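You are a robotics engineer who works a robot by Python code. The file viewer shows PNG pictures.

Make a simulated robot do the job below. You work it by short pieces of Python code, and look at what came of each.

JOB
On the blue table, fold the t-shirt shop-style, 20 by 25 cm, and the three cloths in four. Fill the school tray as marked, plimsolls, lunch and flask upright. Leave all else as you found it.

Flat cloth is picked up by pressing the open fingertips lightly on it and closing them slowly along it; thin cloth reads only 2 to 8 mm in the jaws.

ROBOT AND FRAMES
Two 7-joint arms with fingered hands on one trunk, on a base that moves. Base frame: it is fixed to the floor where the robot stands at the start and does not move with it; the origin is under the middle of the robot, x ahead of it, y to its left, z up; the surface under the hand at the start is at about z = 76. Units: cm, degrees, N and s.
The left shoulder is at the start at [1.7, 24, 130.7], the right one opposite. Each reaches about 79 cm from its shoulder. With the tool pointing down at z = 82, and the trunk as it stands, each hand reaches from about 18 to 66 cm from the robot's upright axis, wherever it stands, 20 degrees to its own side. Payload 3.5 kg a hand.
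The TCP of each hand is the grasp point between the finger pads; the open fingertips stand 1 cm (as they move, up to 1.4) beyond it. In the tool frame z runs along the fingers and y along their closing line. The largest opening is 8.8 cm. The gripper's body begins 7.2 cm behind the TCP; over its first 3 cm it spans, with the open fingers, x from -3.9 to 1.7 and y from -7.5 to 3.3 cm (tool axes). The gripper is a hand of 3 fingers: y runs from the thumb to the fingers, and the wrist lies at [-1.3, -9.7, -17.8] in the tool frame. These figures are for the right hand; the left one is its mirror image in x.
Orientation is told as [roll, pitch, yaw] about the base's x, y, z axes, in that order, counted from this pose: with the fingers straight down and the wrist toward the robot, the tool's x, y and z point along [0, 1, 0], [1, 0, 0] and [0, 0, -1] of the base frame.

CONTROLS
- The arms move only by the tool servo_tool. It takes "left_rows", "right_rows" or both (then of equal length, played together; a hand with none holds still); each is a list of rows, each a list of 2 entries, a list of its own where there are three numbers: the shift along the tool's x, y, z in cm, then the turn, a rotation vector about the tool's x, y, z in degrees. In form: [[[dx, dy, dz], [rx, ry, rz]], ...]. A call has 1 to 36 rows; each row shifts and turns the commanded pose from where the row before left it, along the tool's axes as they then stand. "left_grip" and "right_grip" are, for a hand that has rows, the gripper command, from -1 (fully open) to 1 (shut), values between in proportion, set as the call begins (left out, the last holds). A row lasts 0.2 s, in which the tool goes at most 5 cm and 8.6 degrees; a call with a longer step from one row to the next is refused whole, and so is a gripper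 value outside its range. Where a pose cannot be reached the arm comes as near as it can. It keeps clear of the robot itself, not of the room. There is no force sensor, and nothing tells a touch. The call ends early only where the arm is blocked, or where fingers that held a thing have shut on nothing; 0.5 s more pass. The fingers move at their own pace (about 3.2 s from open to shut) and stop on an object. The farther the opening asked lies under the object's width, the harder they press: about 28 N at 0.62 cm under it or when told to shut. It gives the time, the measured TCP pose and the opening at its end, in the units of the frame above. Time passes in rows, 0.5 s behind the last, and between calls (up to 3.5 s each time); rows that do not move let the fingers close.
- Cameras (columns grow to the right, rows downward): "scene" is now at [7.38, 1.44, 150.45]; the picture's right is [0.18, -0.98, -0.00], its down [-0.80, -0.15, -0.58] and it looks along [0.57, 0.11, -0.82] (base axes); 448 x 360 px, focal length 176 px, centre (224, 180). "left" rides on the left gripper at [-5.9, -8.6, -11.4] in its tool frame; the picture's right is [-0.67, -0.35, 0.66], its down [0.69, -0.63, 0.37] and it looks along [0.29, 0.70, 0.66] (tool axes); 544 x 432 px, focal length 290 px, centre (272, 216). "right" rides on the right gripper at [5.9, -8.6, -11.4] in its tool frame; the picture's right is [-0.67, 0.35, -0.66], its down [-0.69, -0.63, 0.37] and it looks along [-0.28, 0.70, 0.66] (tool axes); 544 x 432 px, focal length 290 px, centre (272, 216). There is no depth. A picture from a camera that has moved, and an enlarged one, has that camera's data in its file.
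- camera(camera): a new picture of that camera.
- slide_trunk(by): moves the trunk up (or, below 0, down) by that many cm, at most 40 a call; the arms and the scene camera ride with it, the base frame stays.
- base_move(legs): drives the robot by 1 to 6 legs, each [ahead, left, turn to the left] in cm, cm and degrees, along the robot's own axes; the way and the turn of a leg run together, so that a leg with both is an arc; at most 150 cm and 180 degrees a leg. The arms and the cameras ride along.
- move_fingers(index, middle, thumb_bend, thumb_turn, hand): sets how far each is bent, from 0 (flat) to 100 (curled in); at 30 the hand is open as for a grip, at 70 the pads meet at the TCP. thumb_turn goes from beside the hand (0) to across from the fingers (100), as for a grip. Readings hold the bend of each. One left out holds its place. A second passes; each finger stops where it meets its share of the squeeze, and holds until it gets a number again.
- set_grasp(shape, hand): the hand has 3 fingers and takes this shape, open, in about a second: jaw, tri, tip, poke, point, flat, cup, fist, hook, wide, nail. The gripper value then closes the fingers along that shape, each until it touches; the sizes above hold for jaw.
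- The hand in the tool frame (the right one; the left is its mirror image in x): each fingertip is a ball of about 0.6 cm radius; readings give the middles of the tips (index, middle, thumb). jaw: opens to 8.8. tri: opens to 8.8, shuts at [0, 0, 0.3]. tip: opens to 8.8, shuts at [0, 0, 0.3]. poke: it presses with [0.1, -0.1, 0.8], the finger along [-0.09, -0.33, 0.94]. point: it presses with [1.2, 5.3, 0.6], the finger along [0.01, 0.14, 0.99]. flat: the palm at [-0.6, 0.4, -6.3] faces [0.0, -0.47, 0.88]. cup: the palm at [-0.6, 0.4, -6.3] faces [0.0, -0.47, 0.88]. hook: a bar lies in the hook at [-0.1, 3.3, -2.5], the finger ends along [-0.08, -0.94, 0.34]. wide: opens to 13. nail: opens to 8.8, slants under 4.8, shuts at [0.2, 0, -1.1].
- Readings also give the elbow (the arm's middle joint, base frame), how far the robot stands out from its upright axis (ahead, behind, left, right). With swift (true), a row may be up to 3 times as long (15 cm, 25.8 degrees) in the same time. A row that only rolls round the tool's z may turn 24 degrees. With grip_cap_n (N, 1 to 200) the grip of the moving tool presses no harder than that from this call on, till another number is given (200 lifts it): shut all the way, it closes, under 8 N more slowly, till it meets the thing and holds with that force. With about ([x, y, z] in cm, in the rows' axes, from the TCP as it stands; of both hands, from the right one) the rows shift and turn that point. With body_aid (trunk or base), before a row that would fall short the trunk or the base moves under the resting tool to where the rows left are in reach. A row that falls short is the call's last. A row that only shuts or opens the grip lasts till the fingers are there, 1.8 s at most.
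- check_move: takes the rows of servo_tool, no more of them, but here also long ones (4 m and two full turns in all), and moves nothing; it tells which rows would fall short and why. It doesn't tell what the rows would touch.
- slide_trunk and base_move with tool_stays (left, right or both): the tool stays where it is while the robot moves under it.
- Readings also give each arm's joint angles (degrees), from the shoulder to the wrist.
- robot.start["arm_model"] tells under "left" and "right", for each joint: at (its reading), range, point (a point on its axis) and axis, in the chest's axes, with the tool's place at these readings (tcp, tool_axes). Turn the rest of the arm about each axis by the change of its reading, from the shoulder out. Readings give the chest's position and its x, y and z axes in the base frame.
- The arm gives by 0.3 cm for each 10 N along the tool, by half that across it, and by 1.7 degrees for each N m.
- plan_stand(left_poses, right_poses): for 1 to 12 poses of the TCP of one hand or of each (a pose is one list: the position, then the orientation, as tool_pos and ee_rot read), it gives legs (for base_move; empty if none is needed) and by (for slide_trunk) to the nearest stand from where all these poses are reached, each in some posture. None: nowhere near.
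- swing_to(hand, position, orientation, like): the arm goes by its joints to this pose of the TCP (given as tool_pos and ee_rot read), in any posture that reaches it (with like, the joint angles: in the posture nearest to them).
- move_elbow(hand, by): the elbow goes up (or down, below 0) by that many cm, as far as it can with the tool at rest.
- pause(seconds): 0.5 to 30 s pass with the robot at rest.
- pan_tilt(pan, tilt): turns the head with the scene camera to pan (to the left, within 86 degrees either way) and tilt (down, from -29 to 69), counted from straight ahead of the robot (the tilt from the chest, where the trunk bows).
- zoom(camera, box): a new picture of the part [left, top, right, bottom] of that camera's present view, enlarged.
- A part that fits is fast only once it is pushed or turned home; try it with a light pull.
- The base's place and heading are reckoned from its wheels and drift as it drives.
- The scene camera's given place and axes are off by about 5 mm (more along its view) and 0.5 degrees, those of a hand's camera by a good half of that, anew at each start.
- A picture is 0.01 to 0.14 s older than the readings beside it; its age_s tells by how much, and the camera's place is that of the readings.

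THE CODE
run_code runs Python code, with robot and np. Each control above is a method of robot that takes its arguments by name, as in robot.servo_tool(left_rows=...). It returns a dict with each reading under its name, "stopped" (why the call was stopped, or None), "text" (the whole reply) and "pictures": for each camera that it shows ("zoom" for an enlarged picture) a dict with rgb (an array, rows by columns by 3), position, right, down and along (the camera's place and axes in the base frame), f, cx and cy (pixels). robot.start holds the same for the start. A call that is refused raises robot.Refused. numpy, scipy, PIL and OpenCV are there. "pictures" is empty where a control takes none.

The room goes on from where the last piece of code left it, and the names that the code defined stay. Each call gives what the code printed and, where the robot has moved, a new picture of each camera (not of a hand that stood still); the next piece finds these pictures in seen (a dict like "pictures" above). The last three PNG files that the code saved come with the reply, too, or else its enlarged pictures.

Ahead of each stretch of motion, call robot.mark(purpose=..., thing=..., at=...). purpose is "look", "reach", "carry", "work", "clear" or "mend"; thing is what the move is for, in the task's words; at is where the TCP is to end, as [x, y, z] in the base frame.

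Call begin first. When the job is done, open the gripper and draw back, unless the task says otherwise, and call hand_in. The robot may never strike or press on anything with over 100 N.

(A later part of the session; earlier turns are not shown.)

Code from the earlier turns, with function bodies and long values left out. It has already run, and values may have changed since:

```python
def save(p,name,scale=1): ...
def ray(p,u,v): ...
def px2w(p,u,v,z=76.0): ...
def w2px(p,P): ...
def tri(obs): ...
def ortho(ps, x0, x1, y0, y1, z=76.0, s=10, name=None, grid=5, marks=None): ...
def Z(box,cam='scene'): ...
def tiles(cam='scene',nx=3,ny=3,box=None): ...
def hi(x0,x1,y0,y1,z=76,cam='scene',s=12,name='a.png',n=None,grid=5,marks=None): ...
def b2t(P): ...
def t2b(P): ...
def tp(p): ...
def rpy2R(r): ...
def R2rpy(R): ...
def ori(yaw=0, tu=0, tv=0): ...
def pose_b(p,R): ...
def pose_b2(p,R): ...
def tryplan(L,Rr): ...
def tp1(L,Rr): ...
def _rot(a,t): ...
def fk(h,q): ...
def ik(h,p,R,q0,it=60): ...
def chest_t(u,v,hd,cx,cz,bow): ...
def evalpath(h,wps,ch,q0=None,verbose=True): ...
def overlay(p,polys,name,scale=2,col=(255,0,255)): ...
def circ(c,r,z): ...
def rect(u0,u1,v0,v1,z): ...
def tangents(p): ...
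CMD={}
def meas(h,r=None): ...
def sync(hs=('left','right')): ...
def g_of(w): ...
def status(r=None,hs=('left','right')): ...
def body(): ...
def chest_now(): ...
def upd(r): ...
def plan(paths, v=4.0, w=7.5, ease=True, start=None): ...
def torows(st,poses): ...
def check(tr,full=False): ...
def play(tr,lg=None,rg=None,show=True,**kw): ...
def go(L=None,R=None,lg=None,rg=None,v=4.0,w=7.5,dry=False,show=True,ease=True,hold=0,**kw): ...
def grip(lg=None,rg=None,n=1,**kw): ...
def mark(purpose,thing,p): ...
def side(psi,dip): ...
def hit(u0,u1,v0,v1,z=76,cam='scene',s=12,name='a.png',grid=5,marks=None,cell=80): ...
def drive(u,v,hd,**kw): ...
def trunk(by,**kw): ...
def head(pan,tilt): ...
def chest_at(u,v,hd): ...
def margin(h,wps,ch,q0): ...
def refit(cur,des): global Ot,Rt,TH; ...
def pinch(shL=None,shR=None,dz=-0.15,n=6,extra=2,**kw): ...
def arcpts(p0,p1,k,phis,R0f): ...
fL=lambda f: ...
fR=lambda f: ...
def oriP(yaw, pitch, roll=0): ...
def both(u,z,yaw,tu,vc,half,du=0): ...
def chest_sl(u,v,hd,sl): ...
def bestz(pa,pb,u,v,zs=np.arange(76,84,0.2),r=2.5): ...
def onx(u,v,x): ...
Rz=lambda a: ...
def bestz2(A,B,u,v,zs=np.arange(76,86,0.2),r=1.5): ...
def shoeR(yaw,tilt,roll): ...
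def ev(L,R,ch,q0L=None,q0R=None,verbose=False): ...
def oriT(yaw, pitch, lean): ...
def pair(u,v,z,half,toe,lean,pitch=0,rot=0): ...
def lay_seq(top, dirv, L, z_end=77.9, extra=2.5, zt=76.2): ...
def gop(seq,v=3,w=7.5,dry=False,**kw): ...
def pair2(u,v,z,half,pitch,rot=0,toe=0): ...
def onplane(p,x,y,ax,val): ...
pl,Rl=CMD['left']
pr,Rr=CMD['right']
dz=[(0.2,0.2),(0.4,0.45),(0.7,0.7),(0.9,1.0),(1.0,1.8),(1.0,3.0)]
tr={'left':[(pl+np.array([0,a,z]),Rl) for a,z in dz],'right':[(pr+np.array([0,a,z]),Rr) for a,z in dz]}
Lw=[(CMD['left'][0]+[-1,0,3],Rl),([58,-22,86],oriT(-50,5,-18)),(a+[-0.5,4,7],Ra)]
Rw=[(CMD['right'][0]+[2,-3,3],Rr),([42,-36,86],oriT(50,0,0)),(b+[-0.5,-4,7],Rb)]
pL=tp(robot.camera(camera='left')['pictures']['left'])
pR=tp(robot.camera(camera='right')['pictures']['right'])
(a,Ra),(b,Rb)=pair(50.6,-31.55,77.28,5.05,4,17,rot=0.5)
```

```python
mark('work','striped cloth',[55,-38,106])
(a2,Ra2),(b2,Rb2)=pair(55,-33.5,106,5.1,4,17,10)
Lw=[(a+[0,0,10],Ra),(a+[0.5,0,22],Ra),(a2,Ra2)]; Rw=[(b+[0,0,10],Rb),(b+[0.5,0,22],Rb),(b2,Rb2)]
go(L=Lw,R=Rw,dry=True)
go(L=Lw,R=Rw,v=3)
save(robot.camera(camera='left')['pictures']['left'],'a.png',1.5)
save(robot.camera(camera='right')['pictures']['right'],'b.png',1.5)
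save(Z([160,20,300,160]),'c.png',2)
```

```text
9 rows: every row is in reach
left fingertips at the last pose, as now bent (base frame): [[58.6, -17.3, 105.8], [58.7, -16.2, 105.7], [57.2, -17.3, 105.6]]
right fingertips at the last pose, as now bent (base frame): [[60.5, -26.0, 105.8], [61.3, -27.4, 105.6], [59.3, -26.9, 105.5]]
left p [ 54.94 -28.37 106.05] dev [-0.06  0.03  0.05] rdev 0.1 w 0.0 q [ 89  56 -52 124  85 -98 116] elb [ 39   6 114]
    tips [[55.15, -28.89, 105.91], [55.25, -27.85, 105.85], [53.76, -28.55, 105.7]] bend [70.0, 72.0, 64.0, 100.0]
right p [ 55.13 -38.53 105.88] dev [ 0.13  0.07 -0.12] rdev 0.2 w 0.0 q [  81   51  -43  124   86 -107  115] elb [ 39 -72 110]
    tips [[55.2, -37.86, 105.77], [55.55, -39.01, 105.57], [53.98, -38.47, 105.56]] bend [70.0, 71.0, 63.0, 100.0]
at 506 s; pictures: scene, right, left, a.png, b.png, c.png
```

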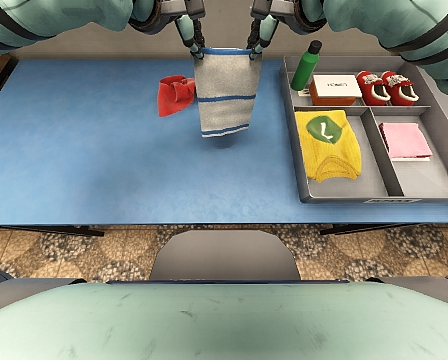

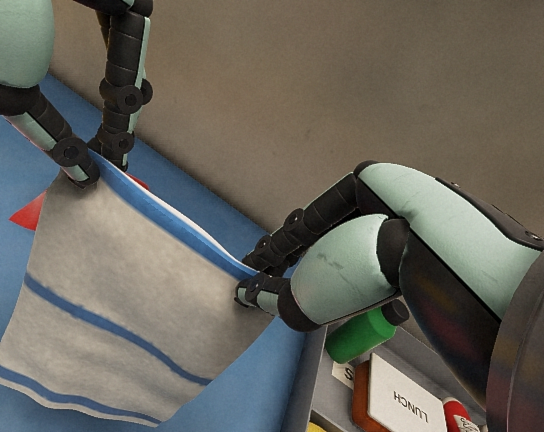

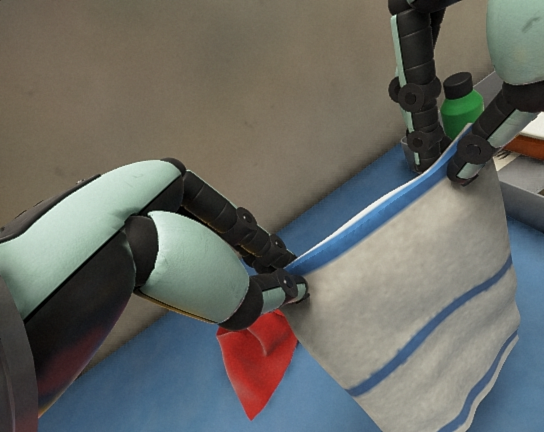

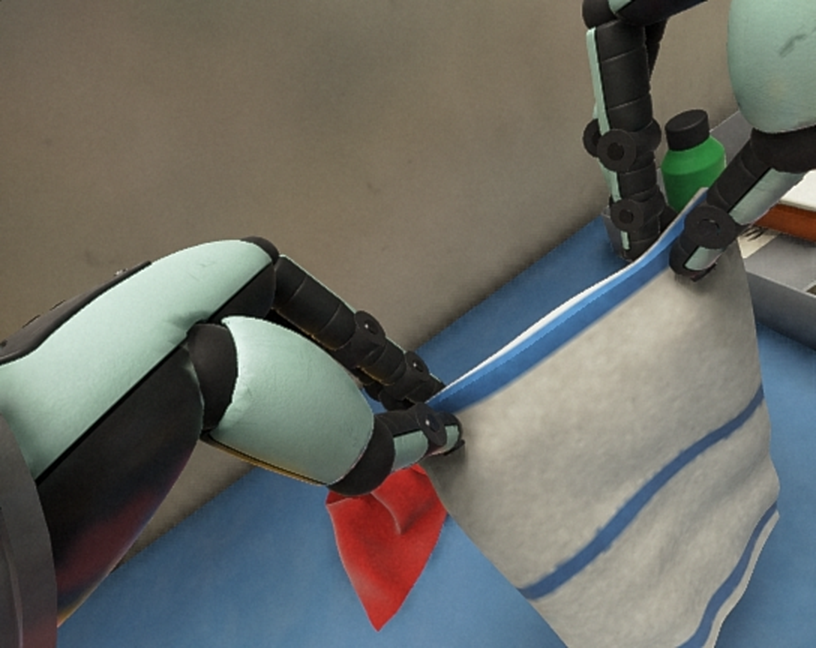

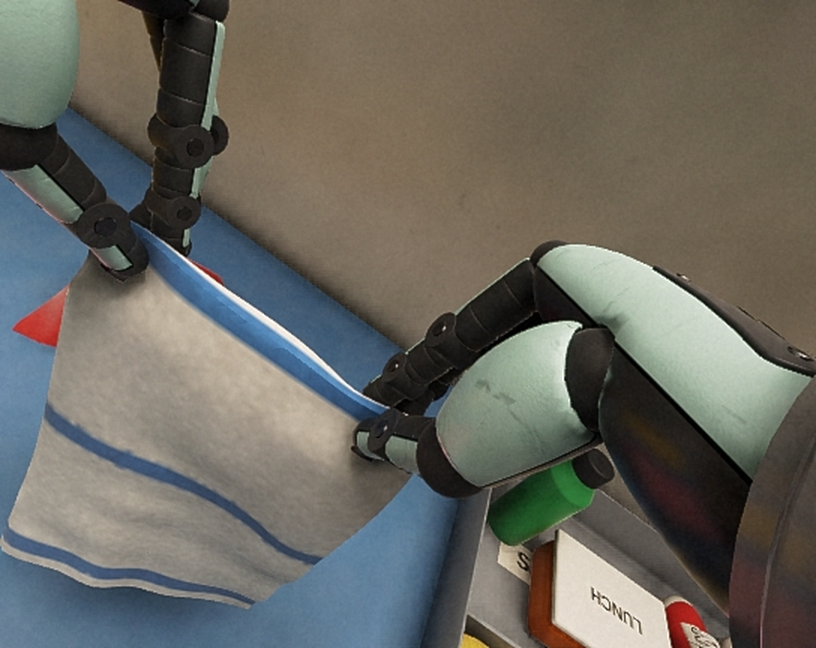

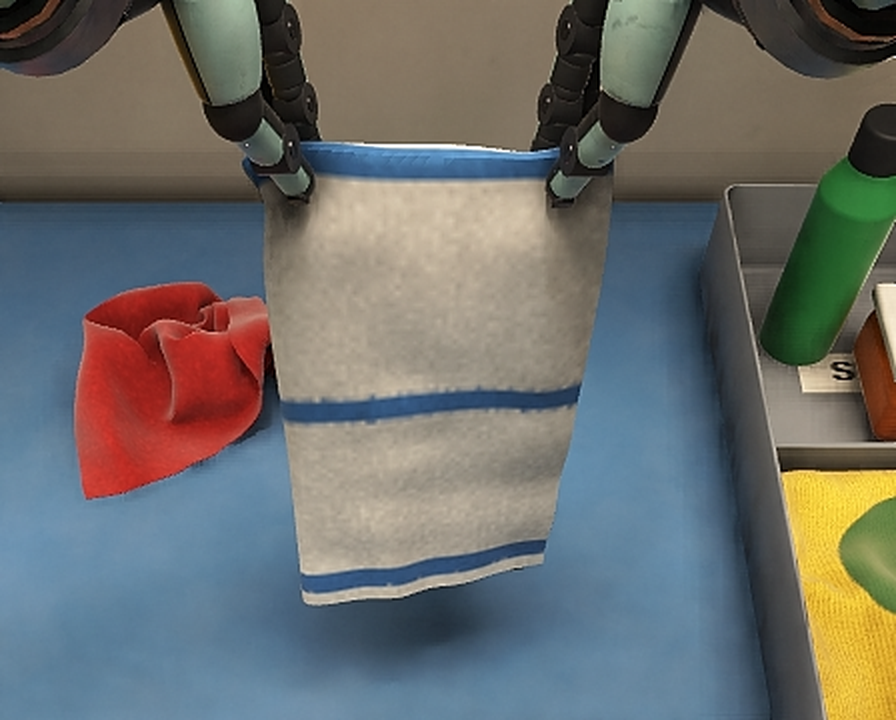

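```python
ps=tp(robot.camera(camera='scene')['pictures']['scene']); pL=tp(robot.camera(camera='left')['pictures']['left']); pR=tp(robot.camera(camera='right')['pictures']['right'])
zs=tp(Z([160,20,300,160])); print(zs['rgb'].shape)
print('BL',tri([(zs,303/2,604/2),(pR,1,366)])); print('BR',tri([(zs,544/2,562/2),(pR,168,406),(pL,519,342)]))
ch=chest_sl(3.2,-68.5,-4,-19)
P=[pair(58,-80,106,5.1,4,17,10),pair(65,-94.5,102,5.1,4,17,15),pair(68,-94.5,102,5.1,4,17,20),pair(58,-94.5,95,5.1,4,17,12),pair(48,-94.5,86,5.1,4,17,10),pair(41,-94.5,79,5.1,4,17,5)]
print(ev([a for a,b in P],[b for a,b in P],ch,[89,56,-52,124,85,-98,116],[81,51,-43,124,86,-107,115],verbose=True))
```

```text
(360, 448, 3)
BL (array([ 50.91104013, -26.7629196 ,  83.87041623]), [0.14235665653671983, 0.1423566565367205])
BR (array([ 53.92919584, -40.53497736,  84.13707088]), [0.3446186882330087, 1.1411574348122435, 1.0192715963223127])
left [ 58.  -74.9 106. ] err 0.0 0 q [  95   40  -58  107   79 -101  119] elb [ 43 -40 114] wr [ 46 -68 121]
left [ 65.  -89.4 102. ] err 0.0 0 q [100  11 -63  65  59 -82 106] elb [ 42 -55 112] wr [ 51 -82 115]
left [ 68.  -89.4 102. ] err 0.0 0 q [100  10 -65  59  52 -74 103] elb [ 42 -56 112] wr [ 53 -82 114]
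left [ 58.  -89.4  95. ] err 0.0 0 q [ 91  11 -67  81  56 -92 121] elb [ 42 -54 107] wr [ 45 -82 109]
left [ 48.  -89.4  86. ] err 0.0 0 q [  80    7  -75   94   50 -105  138] elb [ 40 -54 100] wr [ 36 -82 101]
left [ 41.  -89.4  79. ] err 0.0 0 q [  70    2  -81   95   45 -108  144] elb [ 37 -55  95] wr [ 30 -82  95]
right [ 58.  -85.1 106. ] err 0.0 0 q [ 71  58 -32 115  86 -92  86] elb [  32 -114  108] wr [ 46 -92 121]
right [ 65.  -99.6 102. ] err 0.0 0 q [ 56  62 -21  95  85 -70  47] elb [  27 -117  104] wr [  51 -107  115]
right [ 68.  -99.6 102. ] err 0.0 0 q [ 57  58 -20  90  80 -64  42] elb [  28 -115  103] wr [  53 -107  114]
right [ 58.  -99.6  95. ] err 0.0 0 q [ 38  67 -17 110  80 -64  53] elb [  21 -119  102] wr [  45 -107  109]
right [ 48.  -99.6  86. ] err 0.0 0 q [ 11  69 -10 125  65 -53  55] elb [  11 -121  100] wr [  36 -107  101]
right [ 41.  -99.6  79. ] err 0.0 0 q [ -4  66 -10 128  57 -48  52] elb [   5 -120   98] wr [  30 -107   95]
[('l', [0.0, 0.0, 0.0, 0.0, 0.0, 0.0]), ('r', [0.0, 0.0, 0.0, 0.0, 0.0, 0.0])]
at 507 s; pictures: 1233_zoom.png
```

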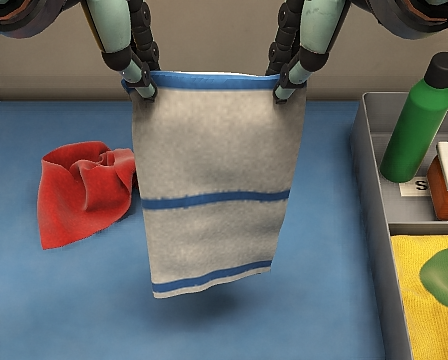

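```python
mark('carry','striped cloth',[39.3,-99.6,79.3])
drive(3.0,-68.5,-4)
status()
ts=hit(24,70,-112,-50,z=76.3,s=14,name='a.png',grid=5)
ortho(ts,24,70,-112,-50,z=82,s=14,name='c.png',grid=5);
```

```text
base(t) [  3.3 -69. ] hd -3.9 chest [  6.2 -69.2 111.3] bow 10.7 trunk [-19.2, 26.2] out [54.0, 25.0, 46.0, 46.0] head [-0.1, 58.1] t 510.0
left p [ 54.15 -67.58 105.88] dev [0. 0. 0.] rdev 0.0 w 0.0 q [ 89  56 -53 124  84 -98 116] elb [ 40 -32 114]
    tips [[54.32, -68.12, 105.74], [54.5, -67.09, 105.68], [52.96, -67.68, 105.53]] bend [70.0, 72.0, 64.0, 100.0]
right p [ 53.53 -77.69 105.87] dev [0. 0. 0.] rdev 0.0 w 0.0 q [  81   51  -43  124   86 -107  115] elb [  35 -110  110]
    tips [[53.64, -77.03, 105.76], [53.9, -78.21, 105.56], [52.38, -77.55, 105.55]] bend [70.0, 71.0, 64.0, 100.0]
at 511 s; pictures: scene, right, left, a.png, c.png
```

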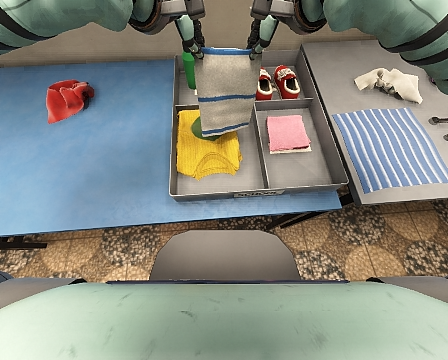

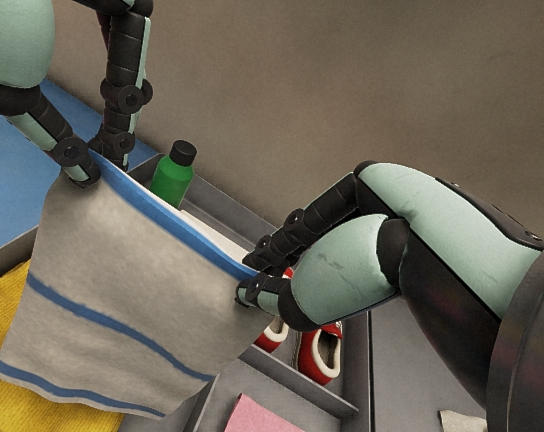

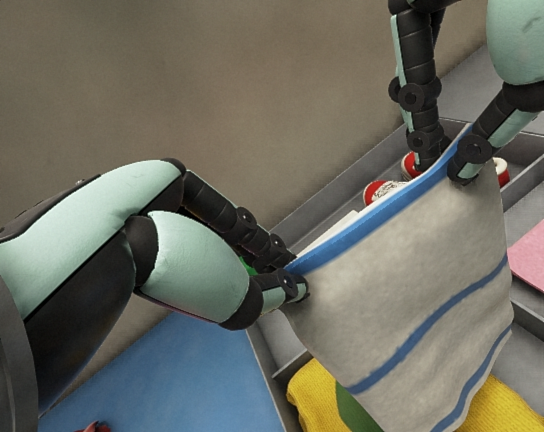

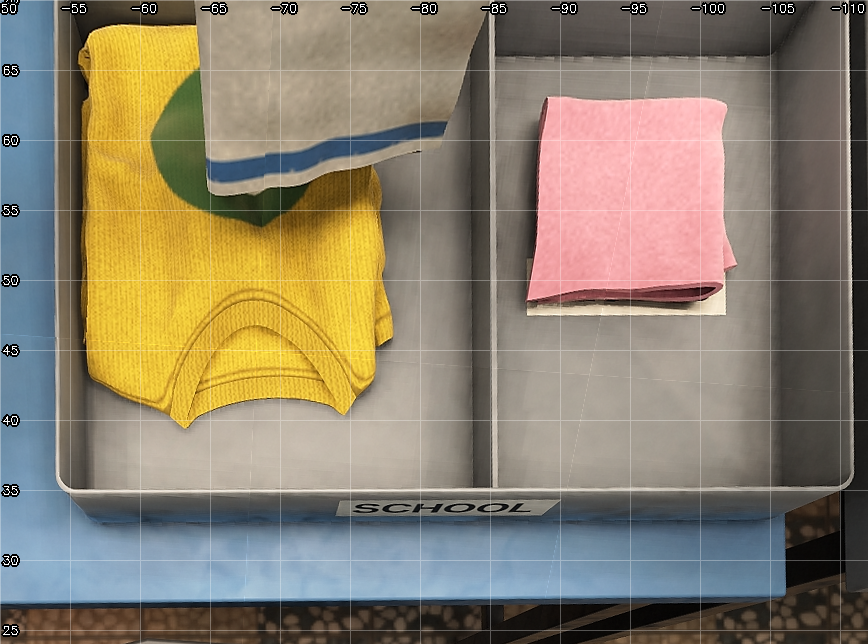

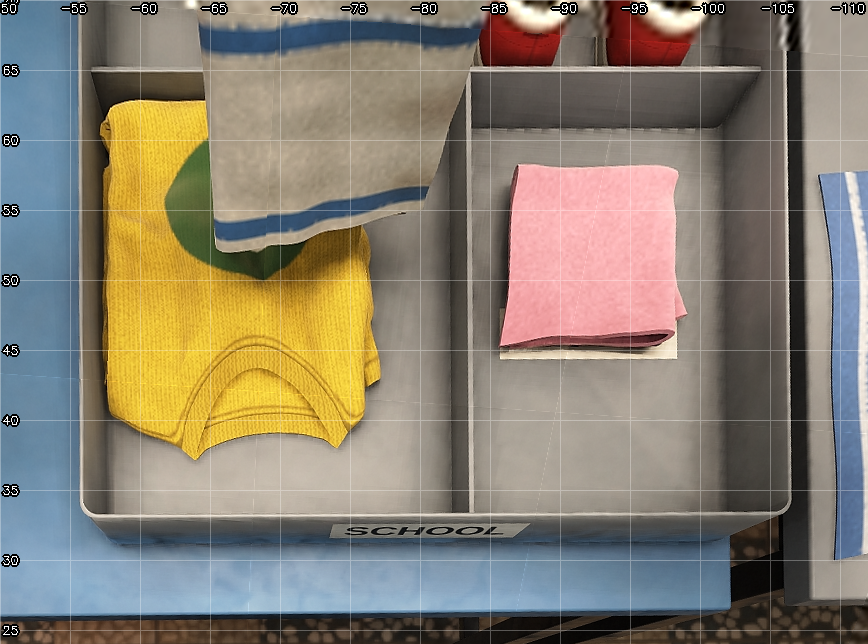

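```python
vc=-94.4
seq=[pair(60,-86,106,5.1,4,17,12),pair(64,vc,105.5,5.1,4,17,15),pair(64,vc,102,5.1,4,17,15)]
gop(seq,dry=True); gop(seq,v=[3,2,2])
save(robot.camera(camera='left')['pictures']['left'],'a.png',1.5)
save(robot.camera(camera='right')['pictures']['right'],'b.png',1.5)
save(Z([230,30,370,170]),'c.png',2)
```

```text
11 rows: every row is in reach
left fingertips at the last pose, as now bent (base frame): [[80.2, -74.9, 102.0], [80.1, -73.8, 101.9], [78.8, -74.9, 101.6]]
right fingertips at the last pose, as now bent (base frame): [[81.9, -83.7, 102.0], [82.4, -84.7, 101.8], [80.7, -84.5, 101.6]]
left p [ 64.03 -89.3  101.96] dev [ 0.03 -0.   -0.04] rdev 0.1 w 0.0 q [100  13 -64  71  60 -86 109] elb [ 43 -55 112]
    tips [[64.22, -90.0, 101.86], [64.33, -88.78, 101.64], [62.89, -89.49, 101.51]] bend [70.0, 72.0, 64.0, 100.0]
right p [ 63.96 -99.43 102.04] dev [-0.04  0.07  0.04] rdev 0.1 w 0.0 q [ 55  64 -20  99  85 -71  51] elb [  26 -118  104]
    tips [[64.16, -98.81, 101.94], [64.4, -99.92, 101.77], [62.84, -99.38, 101.61]] bend [70.0, 71.0, 64.0, 100.0]
at 515 s; pictures: scene, right, left, a.png, b.png, c.png
```

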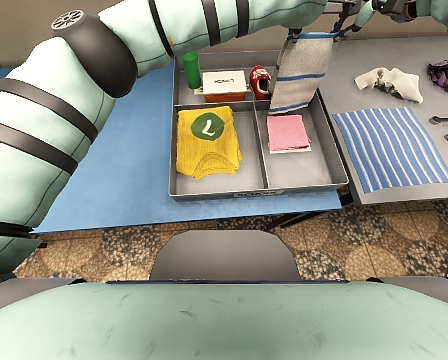

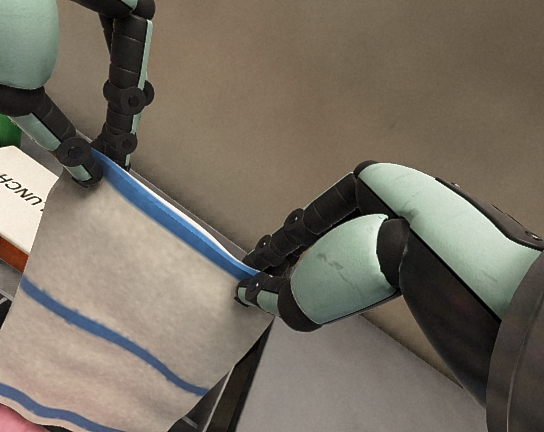

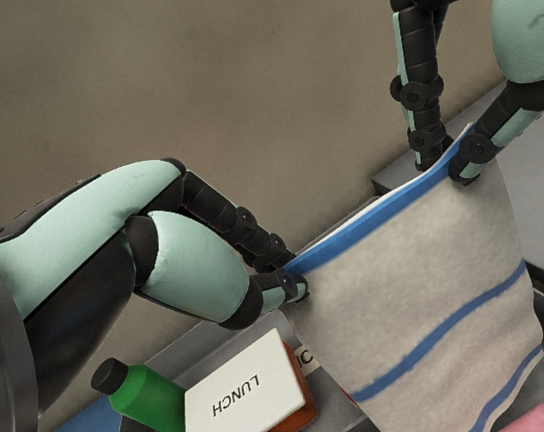

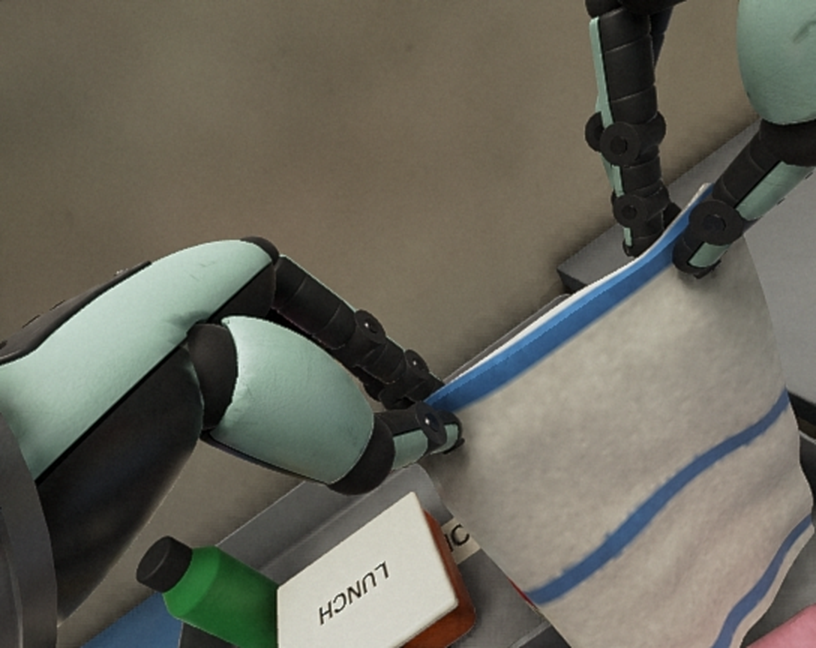

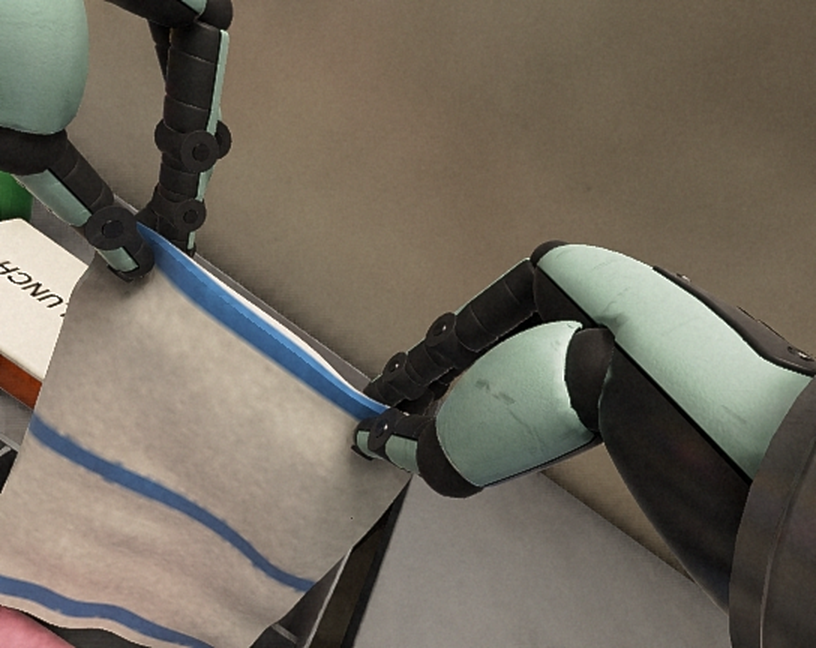

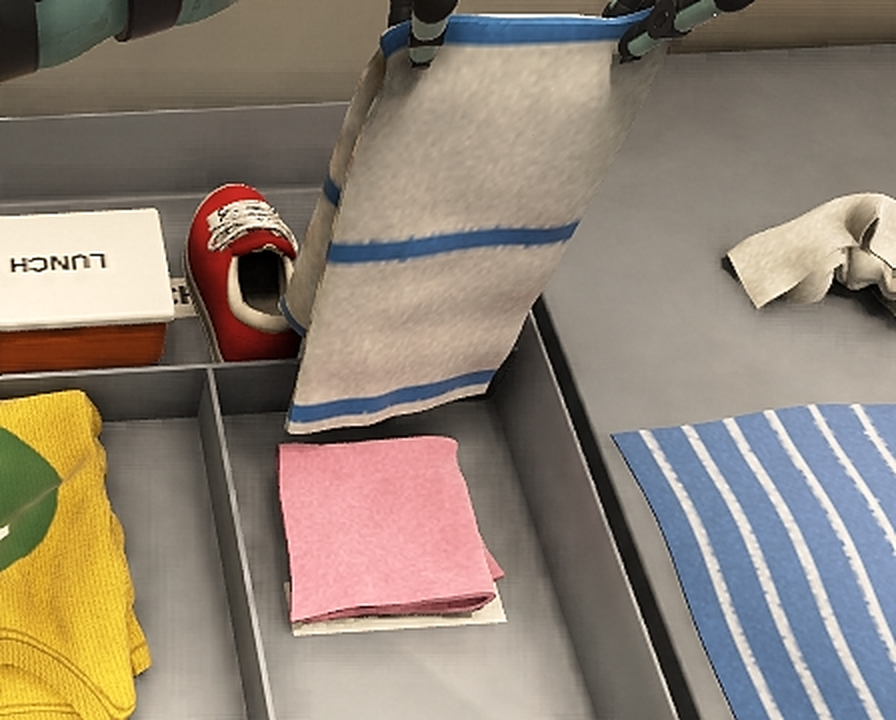

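```python
pts=[(62.5,100.4,15),(58,99.3,14),(52.5,96,12),(47,91,8),(43,85.7,4),(40.8,82,0)]
seq=[pair(u,vc,z,5.1,4,17,pt) for u,z,pt in pts]
gop(seq+[pair(40,vc,79.4,5.1,4,17,0)],dry=True)
gop(seq,v=2.5)
save(robot.camera(camera='left')['pictures']['left'],'a.png',1.5)
save(robot.camera(camera='right')['pictures']['right'],'b.png',1.5)
save(Z([240,80,370,200]),'c.png',2)
```

```text
13 rows: every row is in reach
left fingertips at the last pose, as now bent (base frame): [[56.7, -80.0, 79.4], [56.5, -78.9, 79.1], [55.3, -79.9, 79.3]]
right fingertips at the last pose, as now bent (base frame): [[58.5, -88.7, 79.4], [58.9, -89.8, 79.1], [57.2, -89.6, 79.3]]
left p [ 40.78 -89.34  81.94] dev [-0.02 -0.04 -0.06] rdev 0.2 w 0.0 q [  79    5  -80  100   59 -109  150] elb [ 40 -55  99]
    tips [[40.94, -89.92, 81.88], [41.1, -88.79, 81.62], [39.56, -89.52, 81.8]] bend [70.0, 72.0, 64.0, 100.0]
right p [ 40.81 -99.47  82.04] dev [0.01 0.03 0.04] rdev 0.2 w 0.0 q [ -1  71  -6 132  68 -58  58] elb [   7 -122  100]
    tips [[40.88, -98.82, 81.95], [41.18, -99.97, 81.82], [39.61, -99.42, 81.92]] bend [71.0, 72.0, 64.0, 100.0]
at 519 s; pictures: scene, right, left, a.png, b.png, c.png
```

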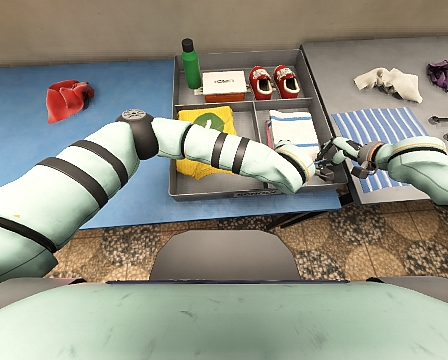

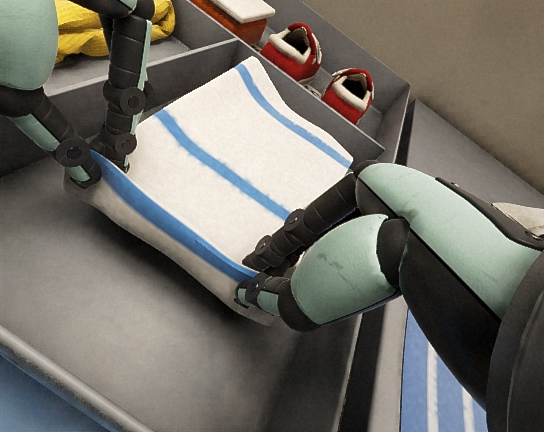

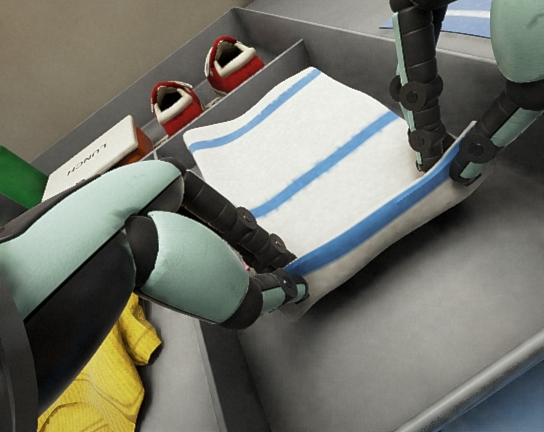

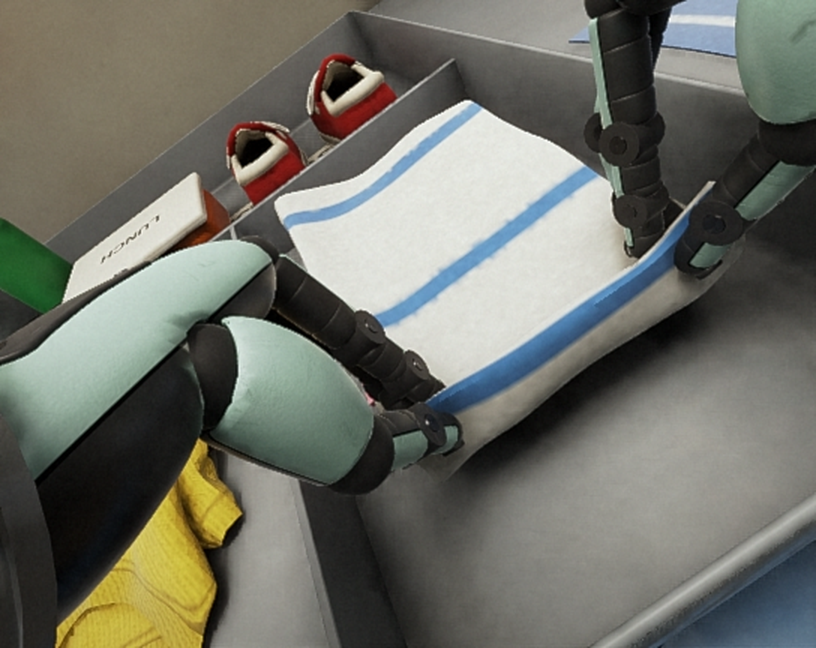

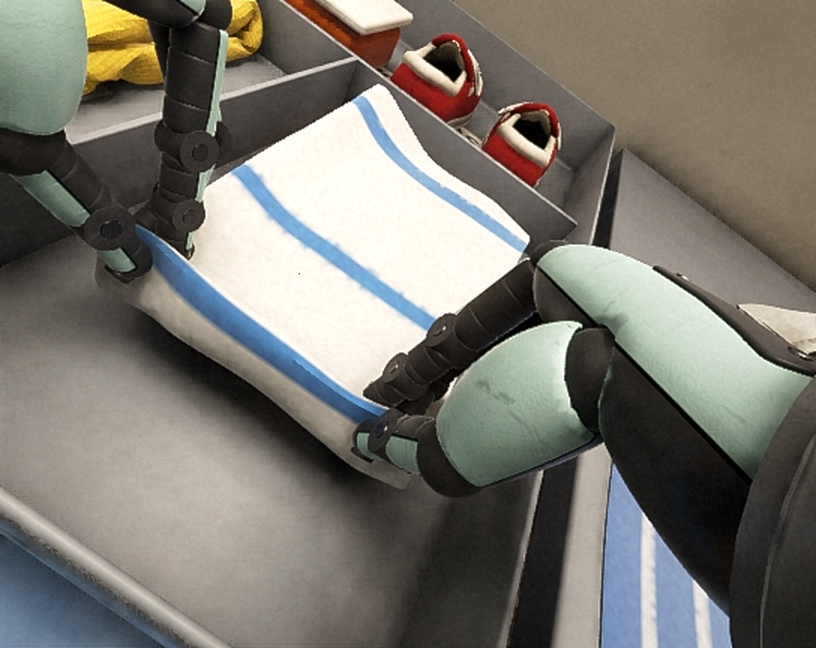

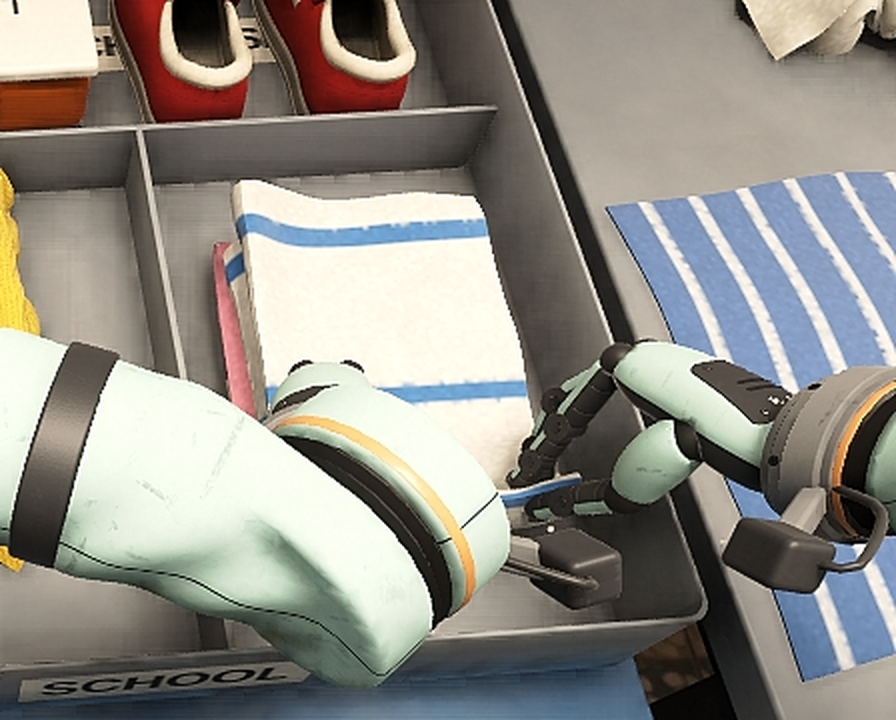

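```python
gop([pair(40.0,vc,80.6,5.1,4,17,5),pair(39.7,vc,79.4,5.1,4,17,9)],v=1.5)
mark('clear','striped cloth',[44,-97,90])
pl,Rl=CMD['left']; pr,Rr=CMD['right']
dz=[(0,0.1),(0,0.3),(0,0.6),(0,1.0),(0,1.8),(0.1,3.0),(0.4,4.5)]
tr={'left':[(pl+np.array([a,0,z]),Rl) for a,z in dz],'right':[(pr+np.array([a,0,z]),Rr) for a,z in dz]}
play(tr,lg=g_of(3.0),rg=g_of(3.0))
save(robot.camera(camera='left')['pictures']['left'],'a.png',1.5)
save(robot.camera(camera='right')['pictures']['right'],'b.png',1.5)
```

```text
left p [ 39.71 -89.32  79.47] dev [ 0.01 -0.02  0.07] rdev 0.3 w 0.0 q [  76    2  -87   99   49 -113  155] elb [ 38 -56  97]
    tips [[39.87, -89.91, 79.43], [40.08, -88.78, 79.2], [38.53, -89.51, 79.13]] bend [70.0, 72.0, 64.0, 100.0]
right p [ 39.64 -99.5   79.43] dev [-0.06  0.    0.03] rdev 0.2 w 0.0 q [-11  62  -4 133  53 -47  50] elb [   2 -119   97]
    tips [[39.73, -98.85, 79.35], [40.04, -100.0, 79.27], [38.48, -99.45, 79.12]] bend [70.0, 71.0, 64.0, 100.0]
left p [ 40.16 -89.17  83.92] dev [0.06 0.13 0.02] rdev 0.2 w 3.16 q [  78    4  -81  104   55 -120  154] elb [ 39 -55  99]
    tips [[42.18, -89.81, 84.21], [42.41, -88.57, 83.79], [38.02, -89.05, 83.36]] bend [56.0, 56.0, 55.0, 100.0]
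right p [ 40.08 -99.32  83.95] dev [-0.02  0.18  0.05] rdev 0.2 w 3.05 q [-10  68   1 138  59 -52  56] elb [   3 -121   99]
    tips [[42.16, -98.6, 84.23], [42.33, -99.96, 83.74], [37.95, -99.41, 83.27]] bend [56.0, 56.0, 56.0, 100.0]
at 523 s; pictures: scene, right, left, a.png, b.png
```

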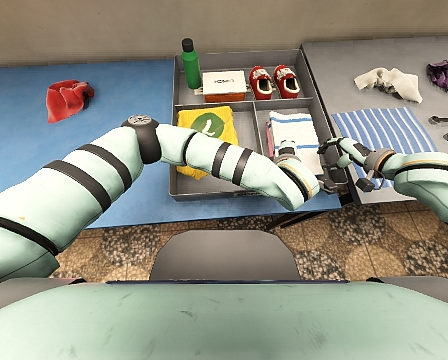

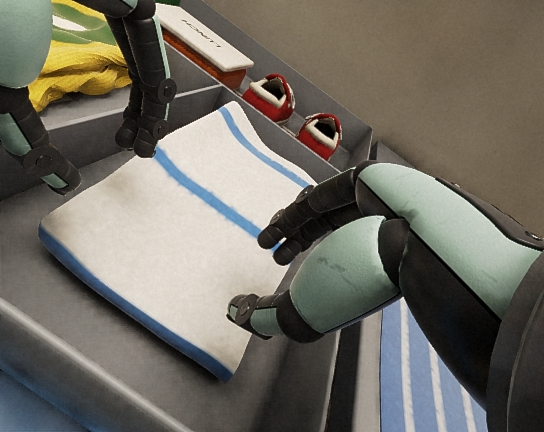

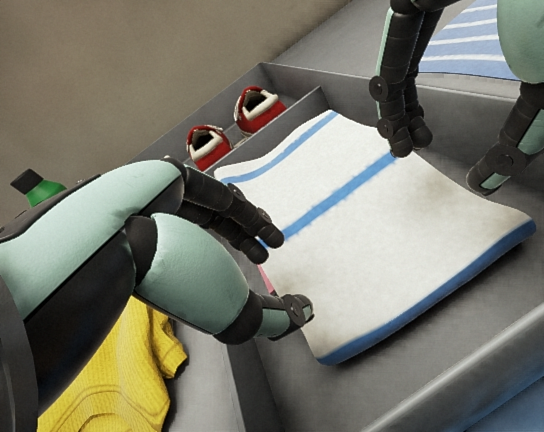

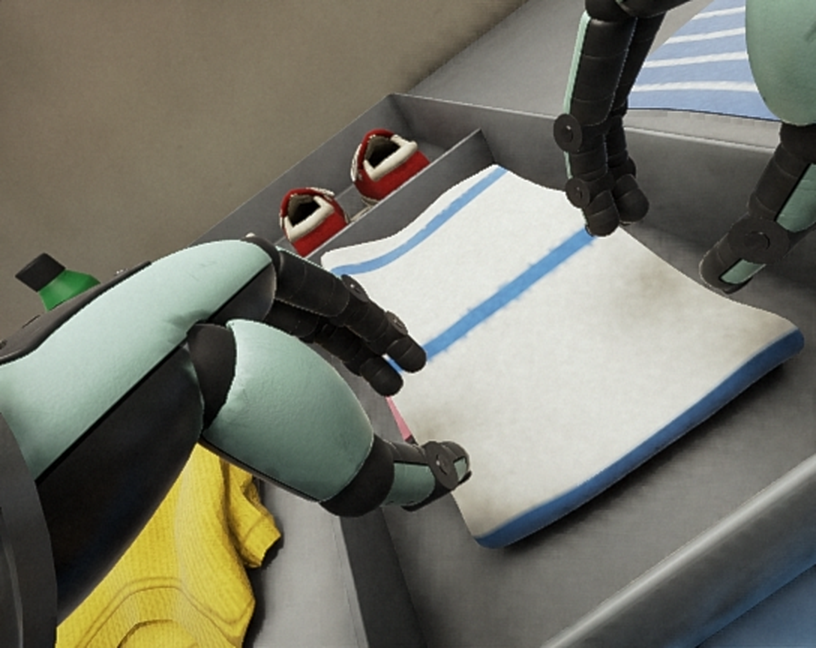

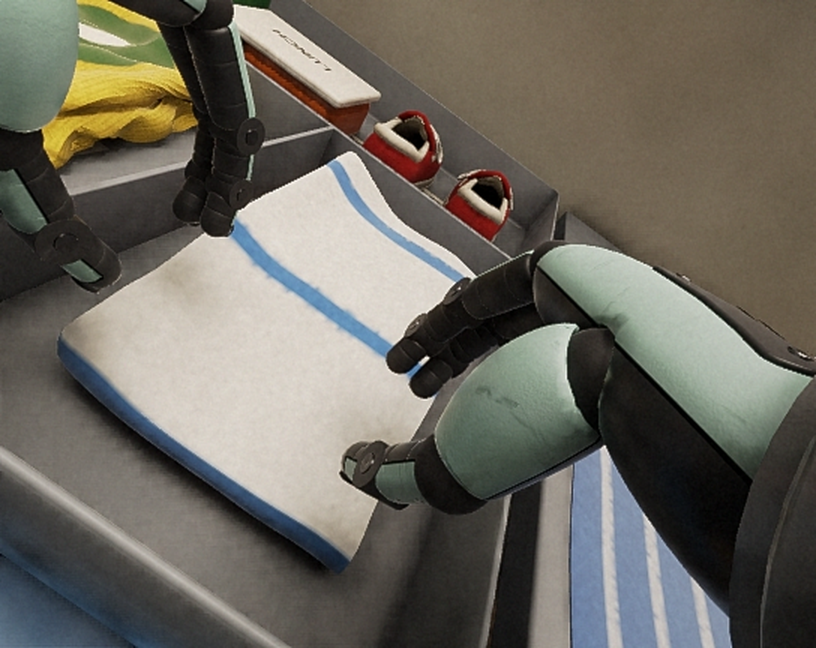

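```python
mark('clear','striped cloth',[54,-82,93])
Lw=[([44,-82,90],oriT(-12,10,-12)),([54,-52,93],ori(-25,12))]
Rw=[([45,-97,90],oriT(12,10,12)),([55,-80,93],ori(25,12))]
_=evalpath('right',Rw,chest_now(),[-10,68,1,138,59,-52,56])
go(L=Lw,R=Rw,dry=True)
```

```text
right [ 45 -97  90] err 0.0 0 q [ 11  74  -7 137  68 -61  59] elb [  11 -122  102] wr [  33 -104  105]
right [ 55 -80  93] err 0.0 0 q [ 62  46 -44 121  65 -94  71] elb [  32 -110  100] wr [ 43 -85 109]
12 rows: every row is in reach
left fingertips at the last pose, as now bent (base frame): [[64.3, -41.0, 93.1], [64.6, -39.6, 93.2], [60.3, -39.5, 92.4]]
right fingertips at the last pose, as now bent (base frame): [[70.5, -65.5, 93.1], [71.3, -66.6, 93.2], [67.4, -68.4, 92.3]]
at 523 s; pictures: scene
```

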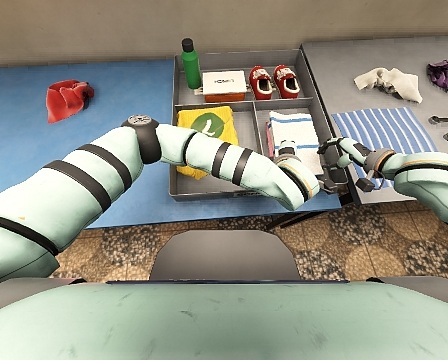

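```python
Lw=[([44,-82,90],oriT(-12,10,-12)),([54,-52,95],ori(-25,12))]
Rw=[([45,-97,90],oriT(12,10,12)),([59,-85,98],ori(25,12))]
go(L=Lw,R=Rw,v=[3.5,4.5])
save(Z([250,90,350,190]),'a.png',2)
ts=hit(32,68,-108,-80,z=78.5,s=24,name='b.png',grid=2,cell=50)
save(robot.camera(camera='right')['pictures']['right'],'c.png',1.5)
```

```text
left p [ 54.   -51.86  95.04] dev [0.   0.14 0.04] rdev 0.1 w 3.16 q [ 69  82 -57 134  67 -70  77] elb [ 30 -21 113]
    tips [[55.7, -53.15, 95.17], [56.32, -51.97, 95.24], [52.09, -50.91, 94.46]] bend [56.0, 56.0, 55.0, 100.0]
right p [ 58.93 -84.79  98.03] dev [-0.07  0.21  0.03] rdev 0.3 w 3.05 q [ 65  52 -37 114  76 -90  60] elb [  32 -112  104]
    tips [[60.67, -83.42, 98.13], [61.28, -84.74, 98.18], [57.04, -85.76, 97.32]] bend [56.0, 56.0, 56.0, 100.0]
at 526 s; pictures: scene, right, left, a.png, b.png, c.png
```

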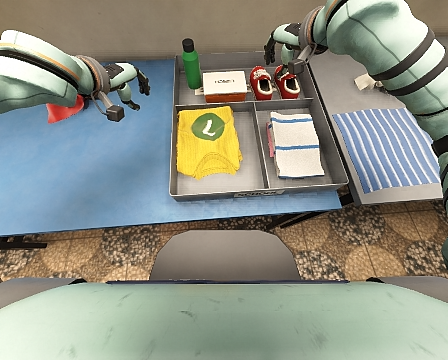

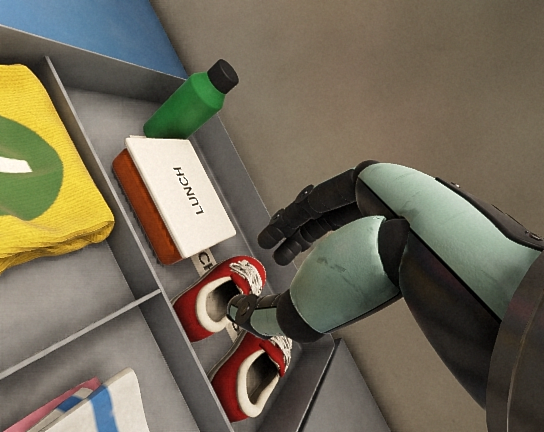

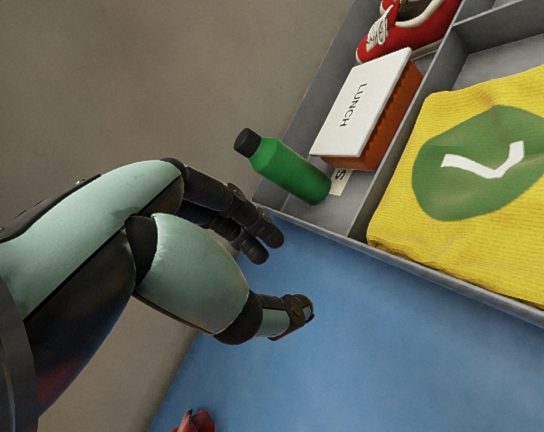

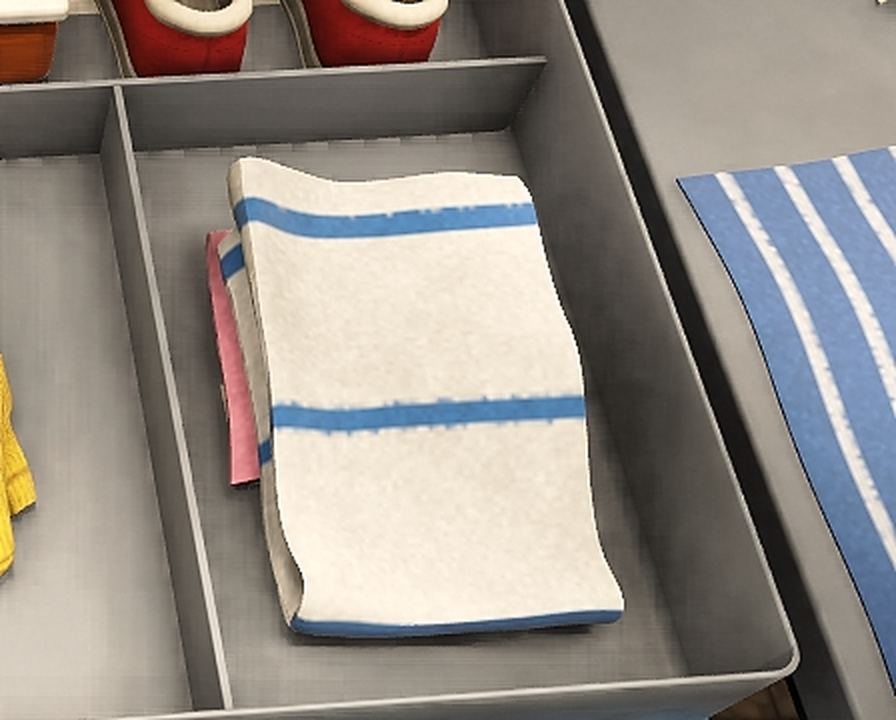

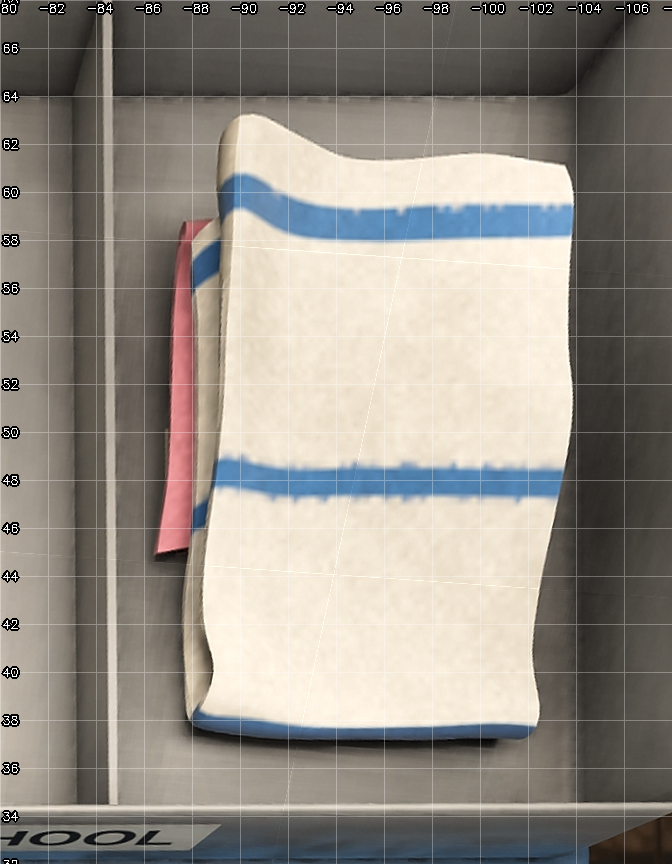

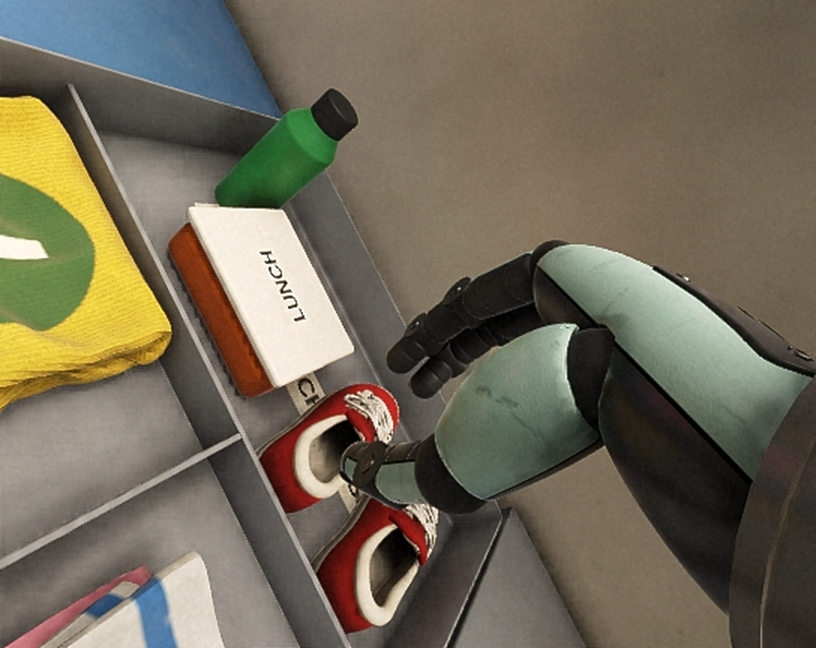

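```python
mark('reach','red cloth',[53,-2,95])
drive(3.3,-22,0)
status()
V_red=hit(58,92,-30,2,z=76.6,s=26,name='a.png',cell=45,grid=2)
save(robot.camera(camera='scene')['pictures']['scene'],'b.png',2)
hit(22,45,-62,10,z=76,s=10,name='c.png');
```

```text
base(t) [  3.4 -20.2] hd -0.2 chest [  6.3 -20.1 111.3] bow 10.7 trunk [-19.2, 26.2] out [61.0, 25.0, 56.0, 49.0] head [-0.1, 58.1] t 529.7
left p [5.292e+01 3.000e-02 9.495e+01] dev [0. 0. 0.] rdev 0.0 w 3.16 q [ 68  82 -57 133  67 -70  77] elb [ 27  30 113]
    tips [[54.7, -1.15, 95.09], [55.25, 0.06, 95.14], [50.95, 0.86, 94.37]] bend [56.0, 56.0, 55.0, 100.0]
right p [ 59.95 -32.55  98.05] dev [0. 0. 0.] rdev 0.0 w 3.05 q [ 65  52 -37 114  76 -90  60] elb [ 35 -62 104]
    tips [[61.6, -31.07, 98.15], [62.29, -32.36, 98.2], [58.13, -33.64, 97.34]] bend [56.0, 56.0, 56.0, 100.0]
at 530 s; pictures: scene, right, left, a.png, b.png, c.png
```

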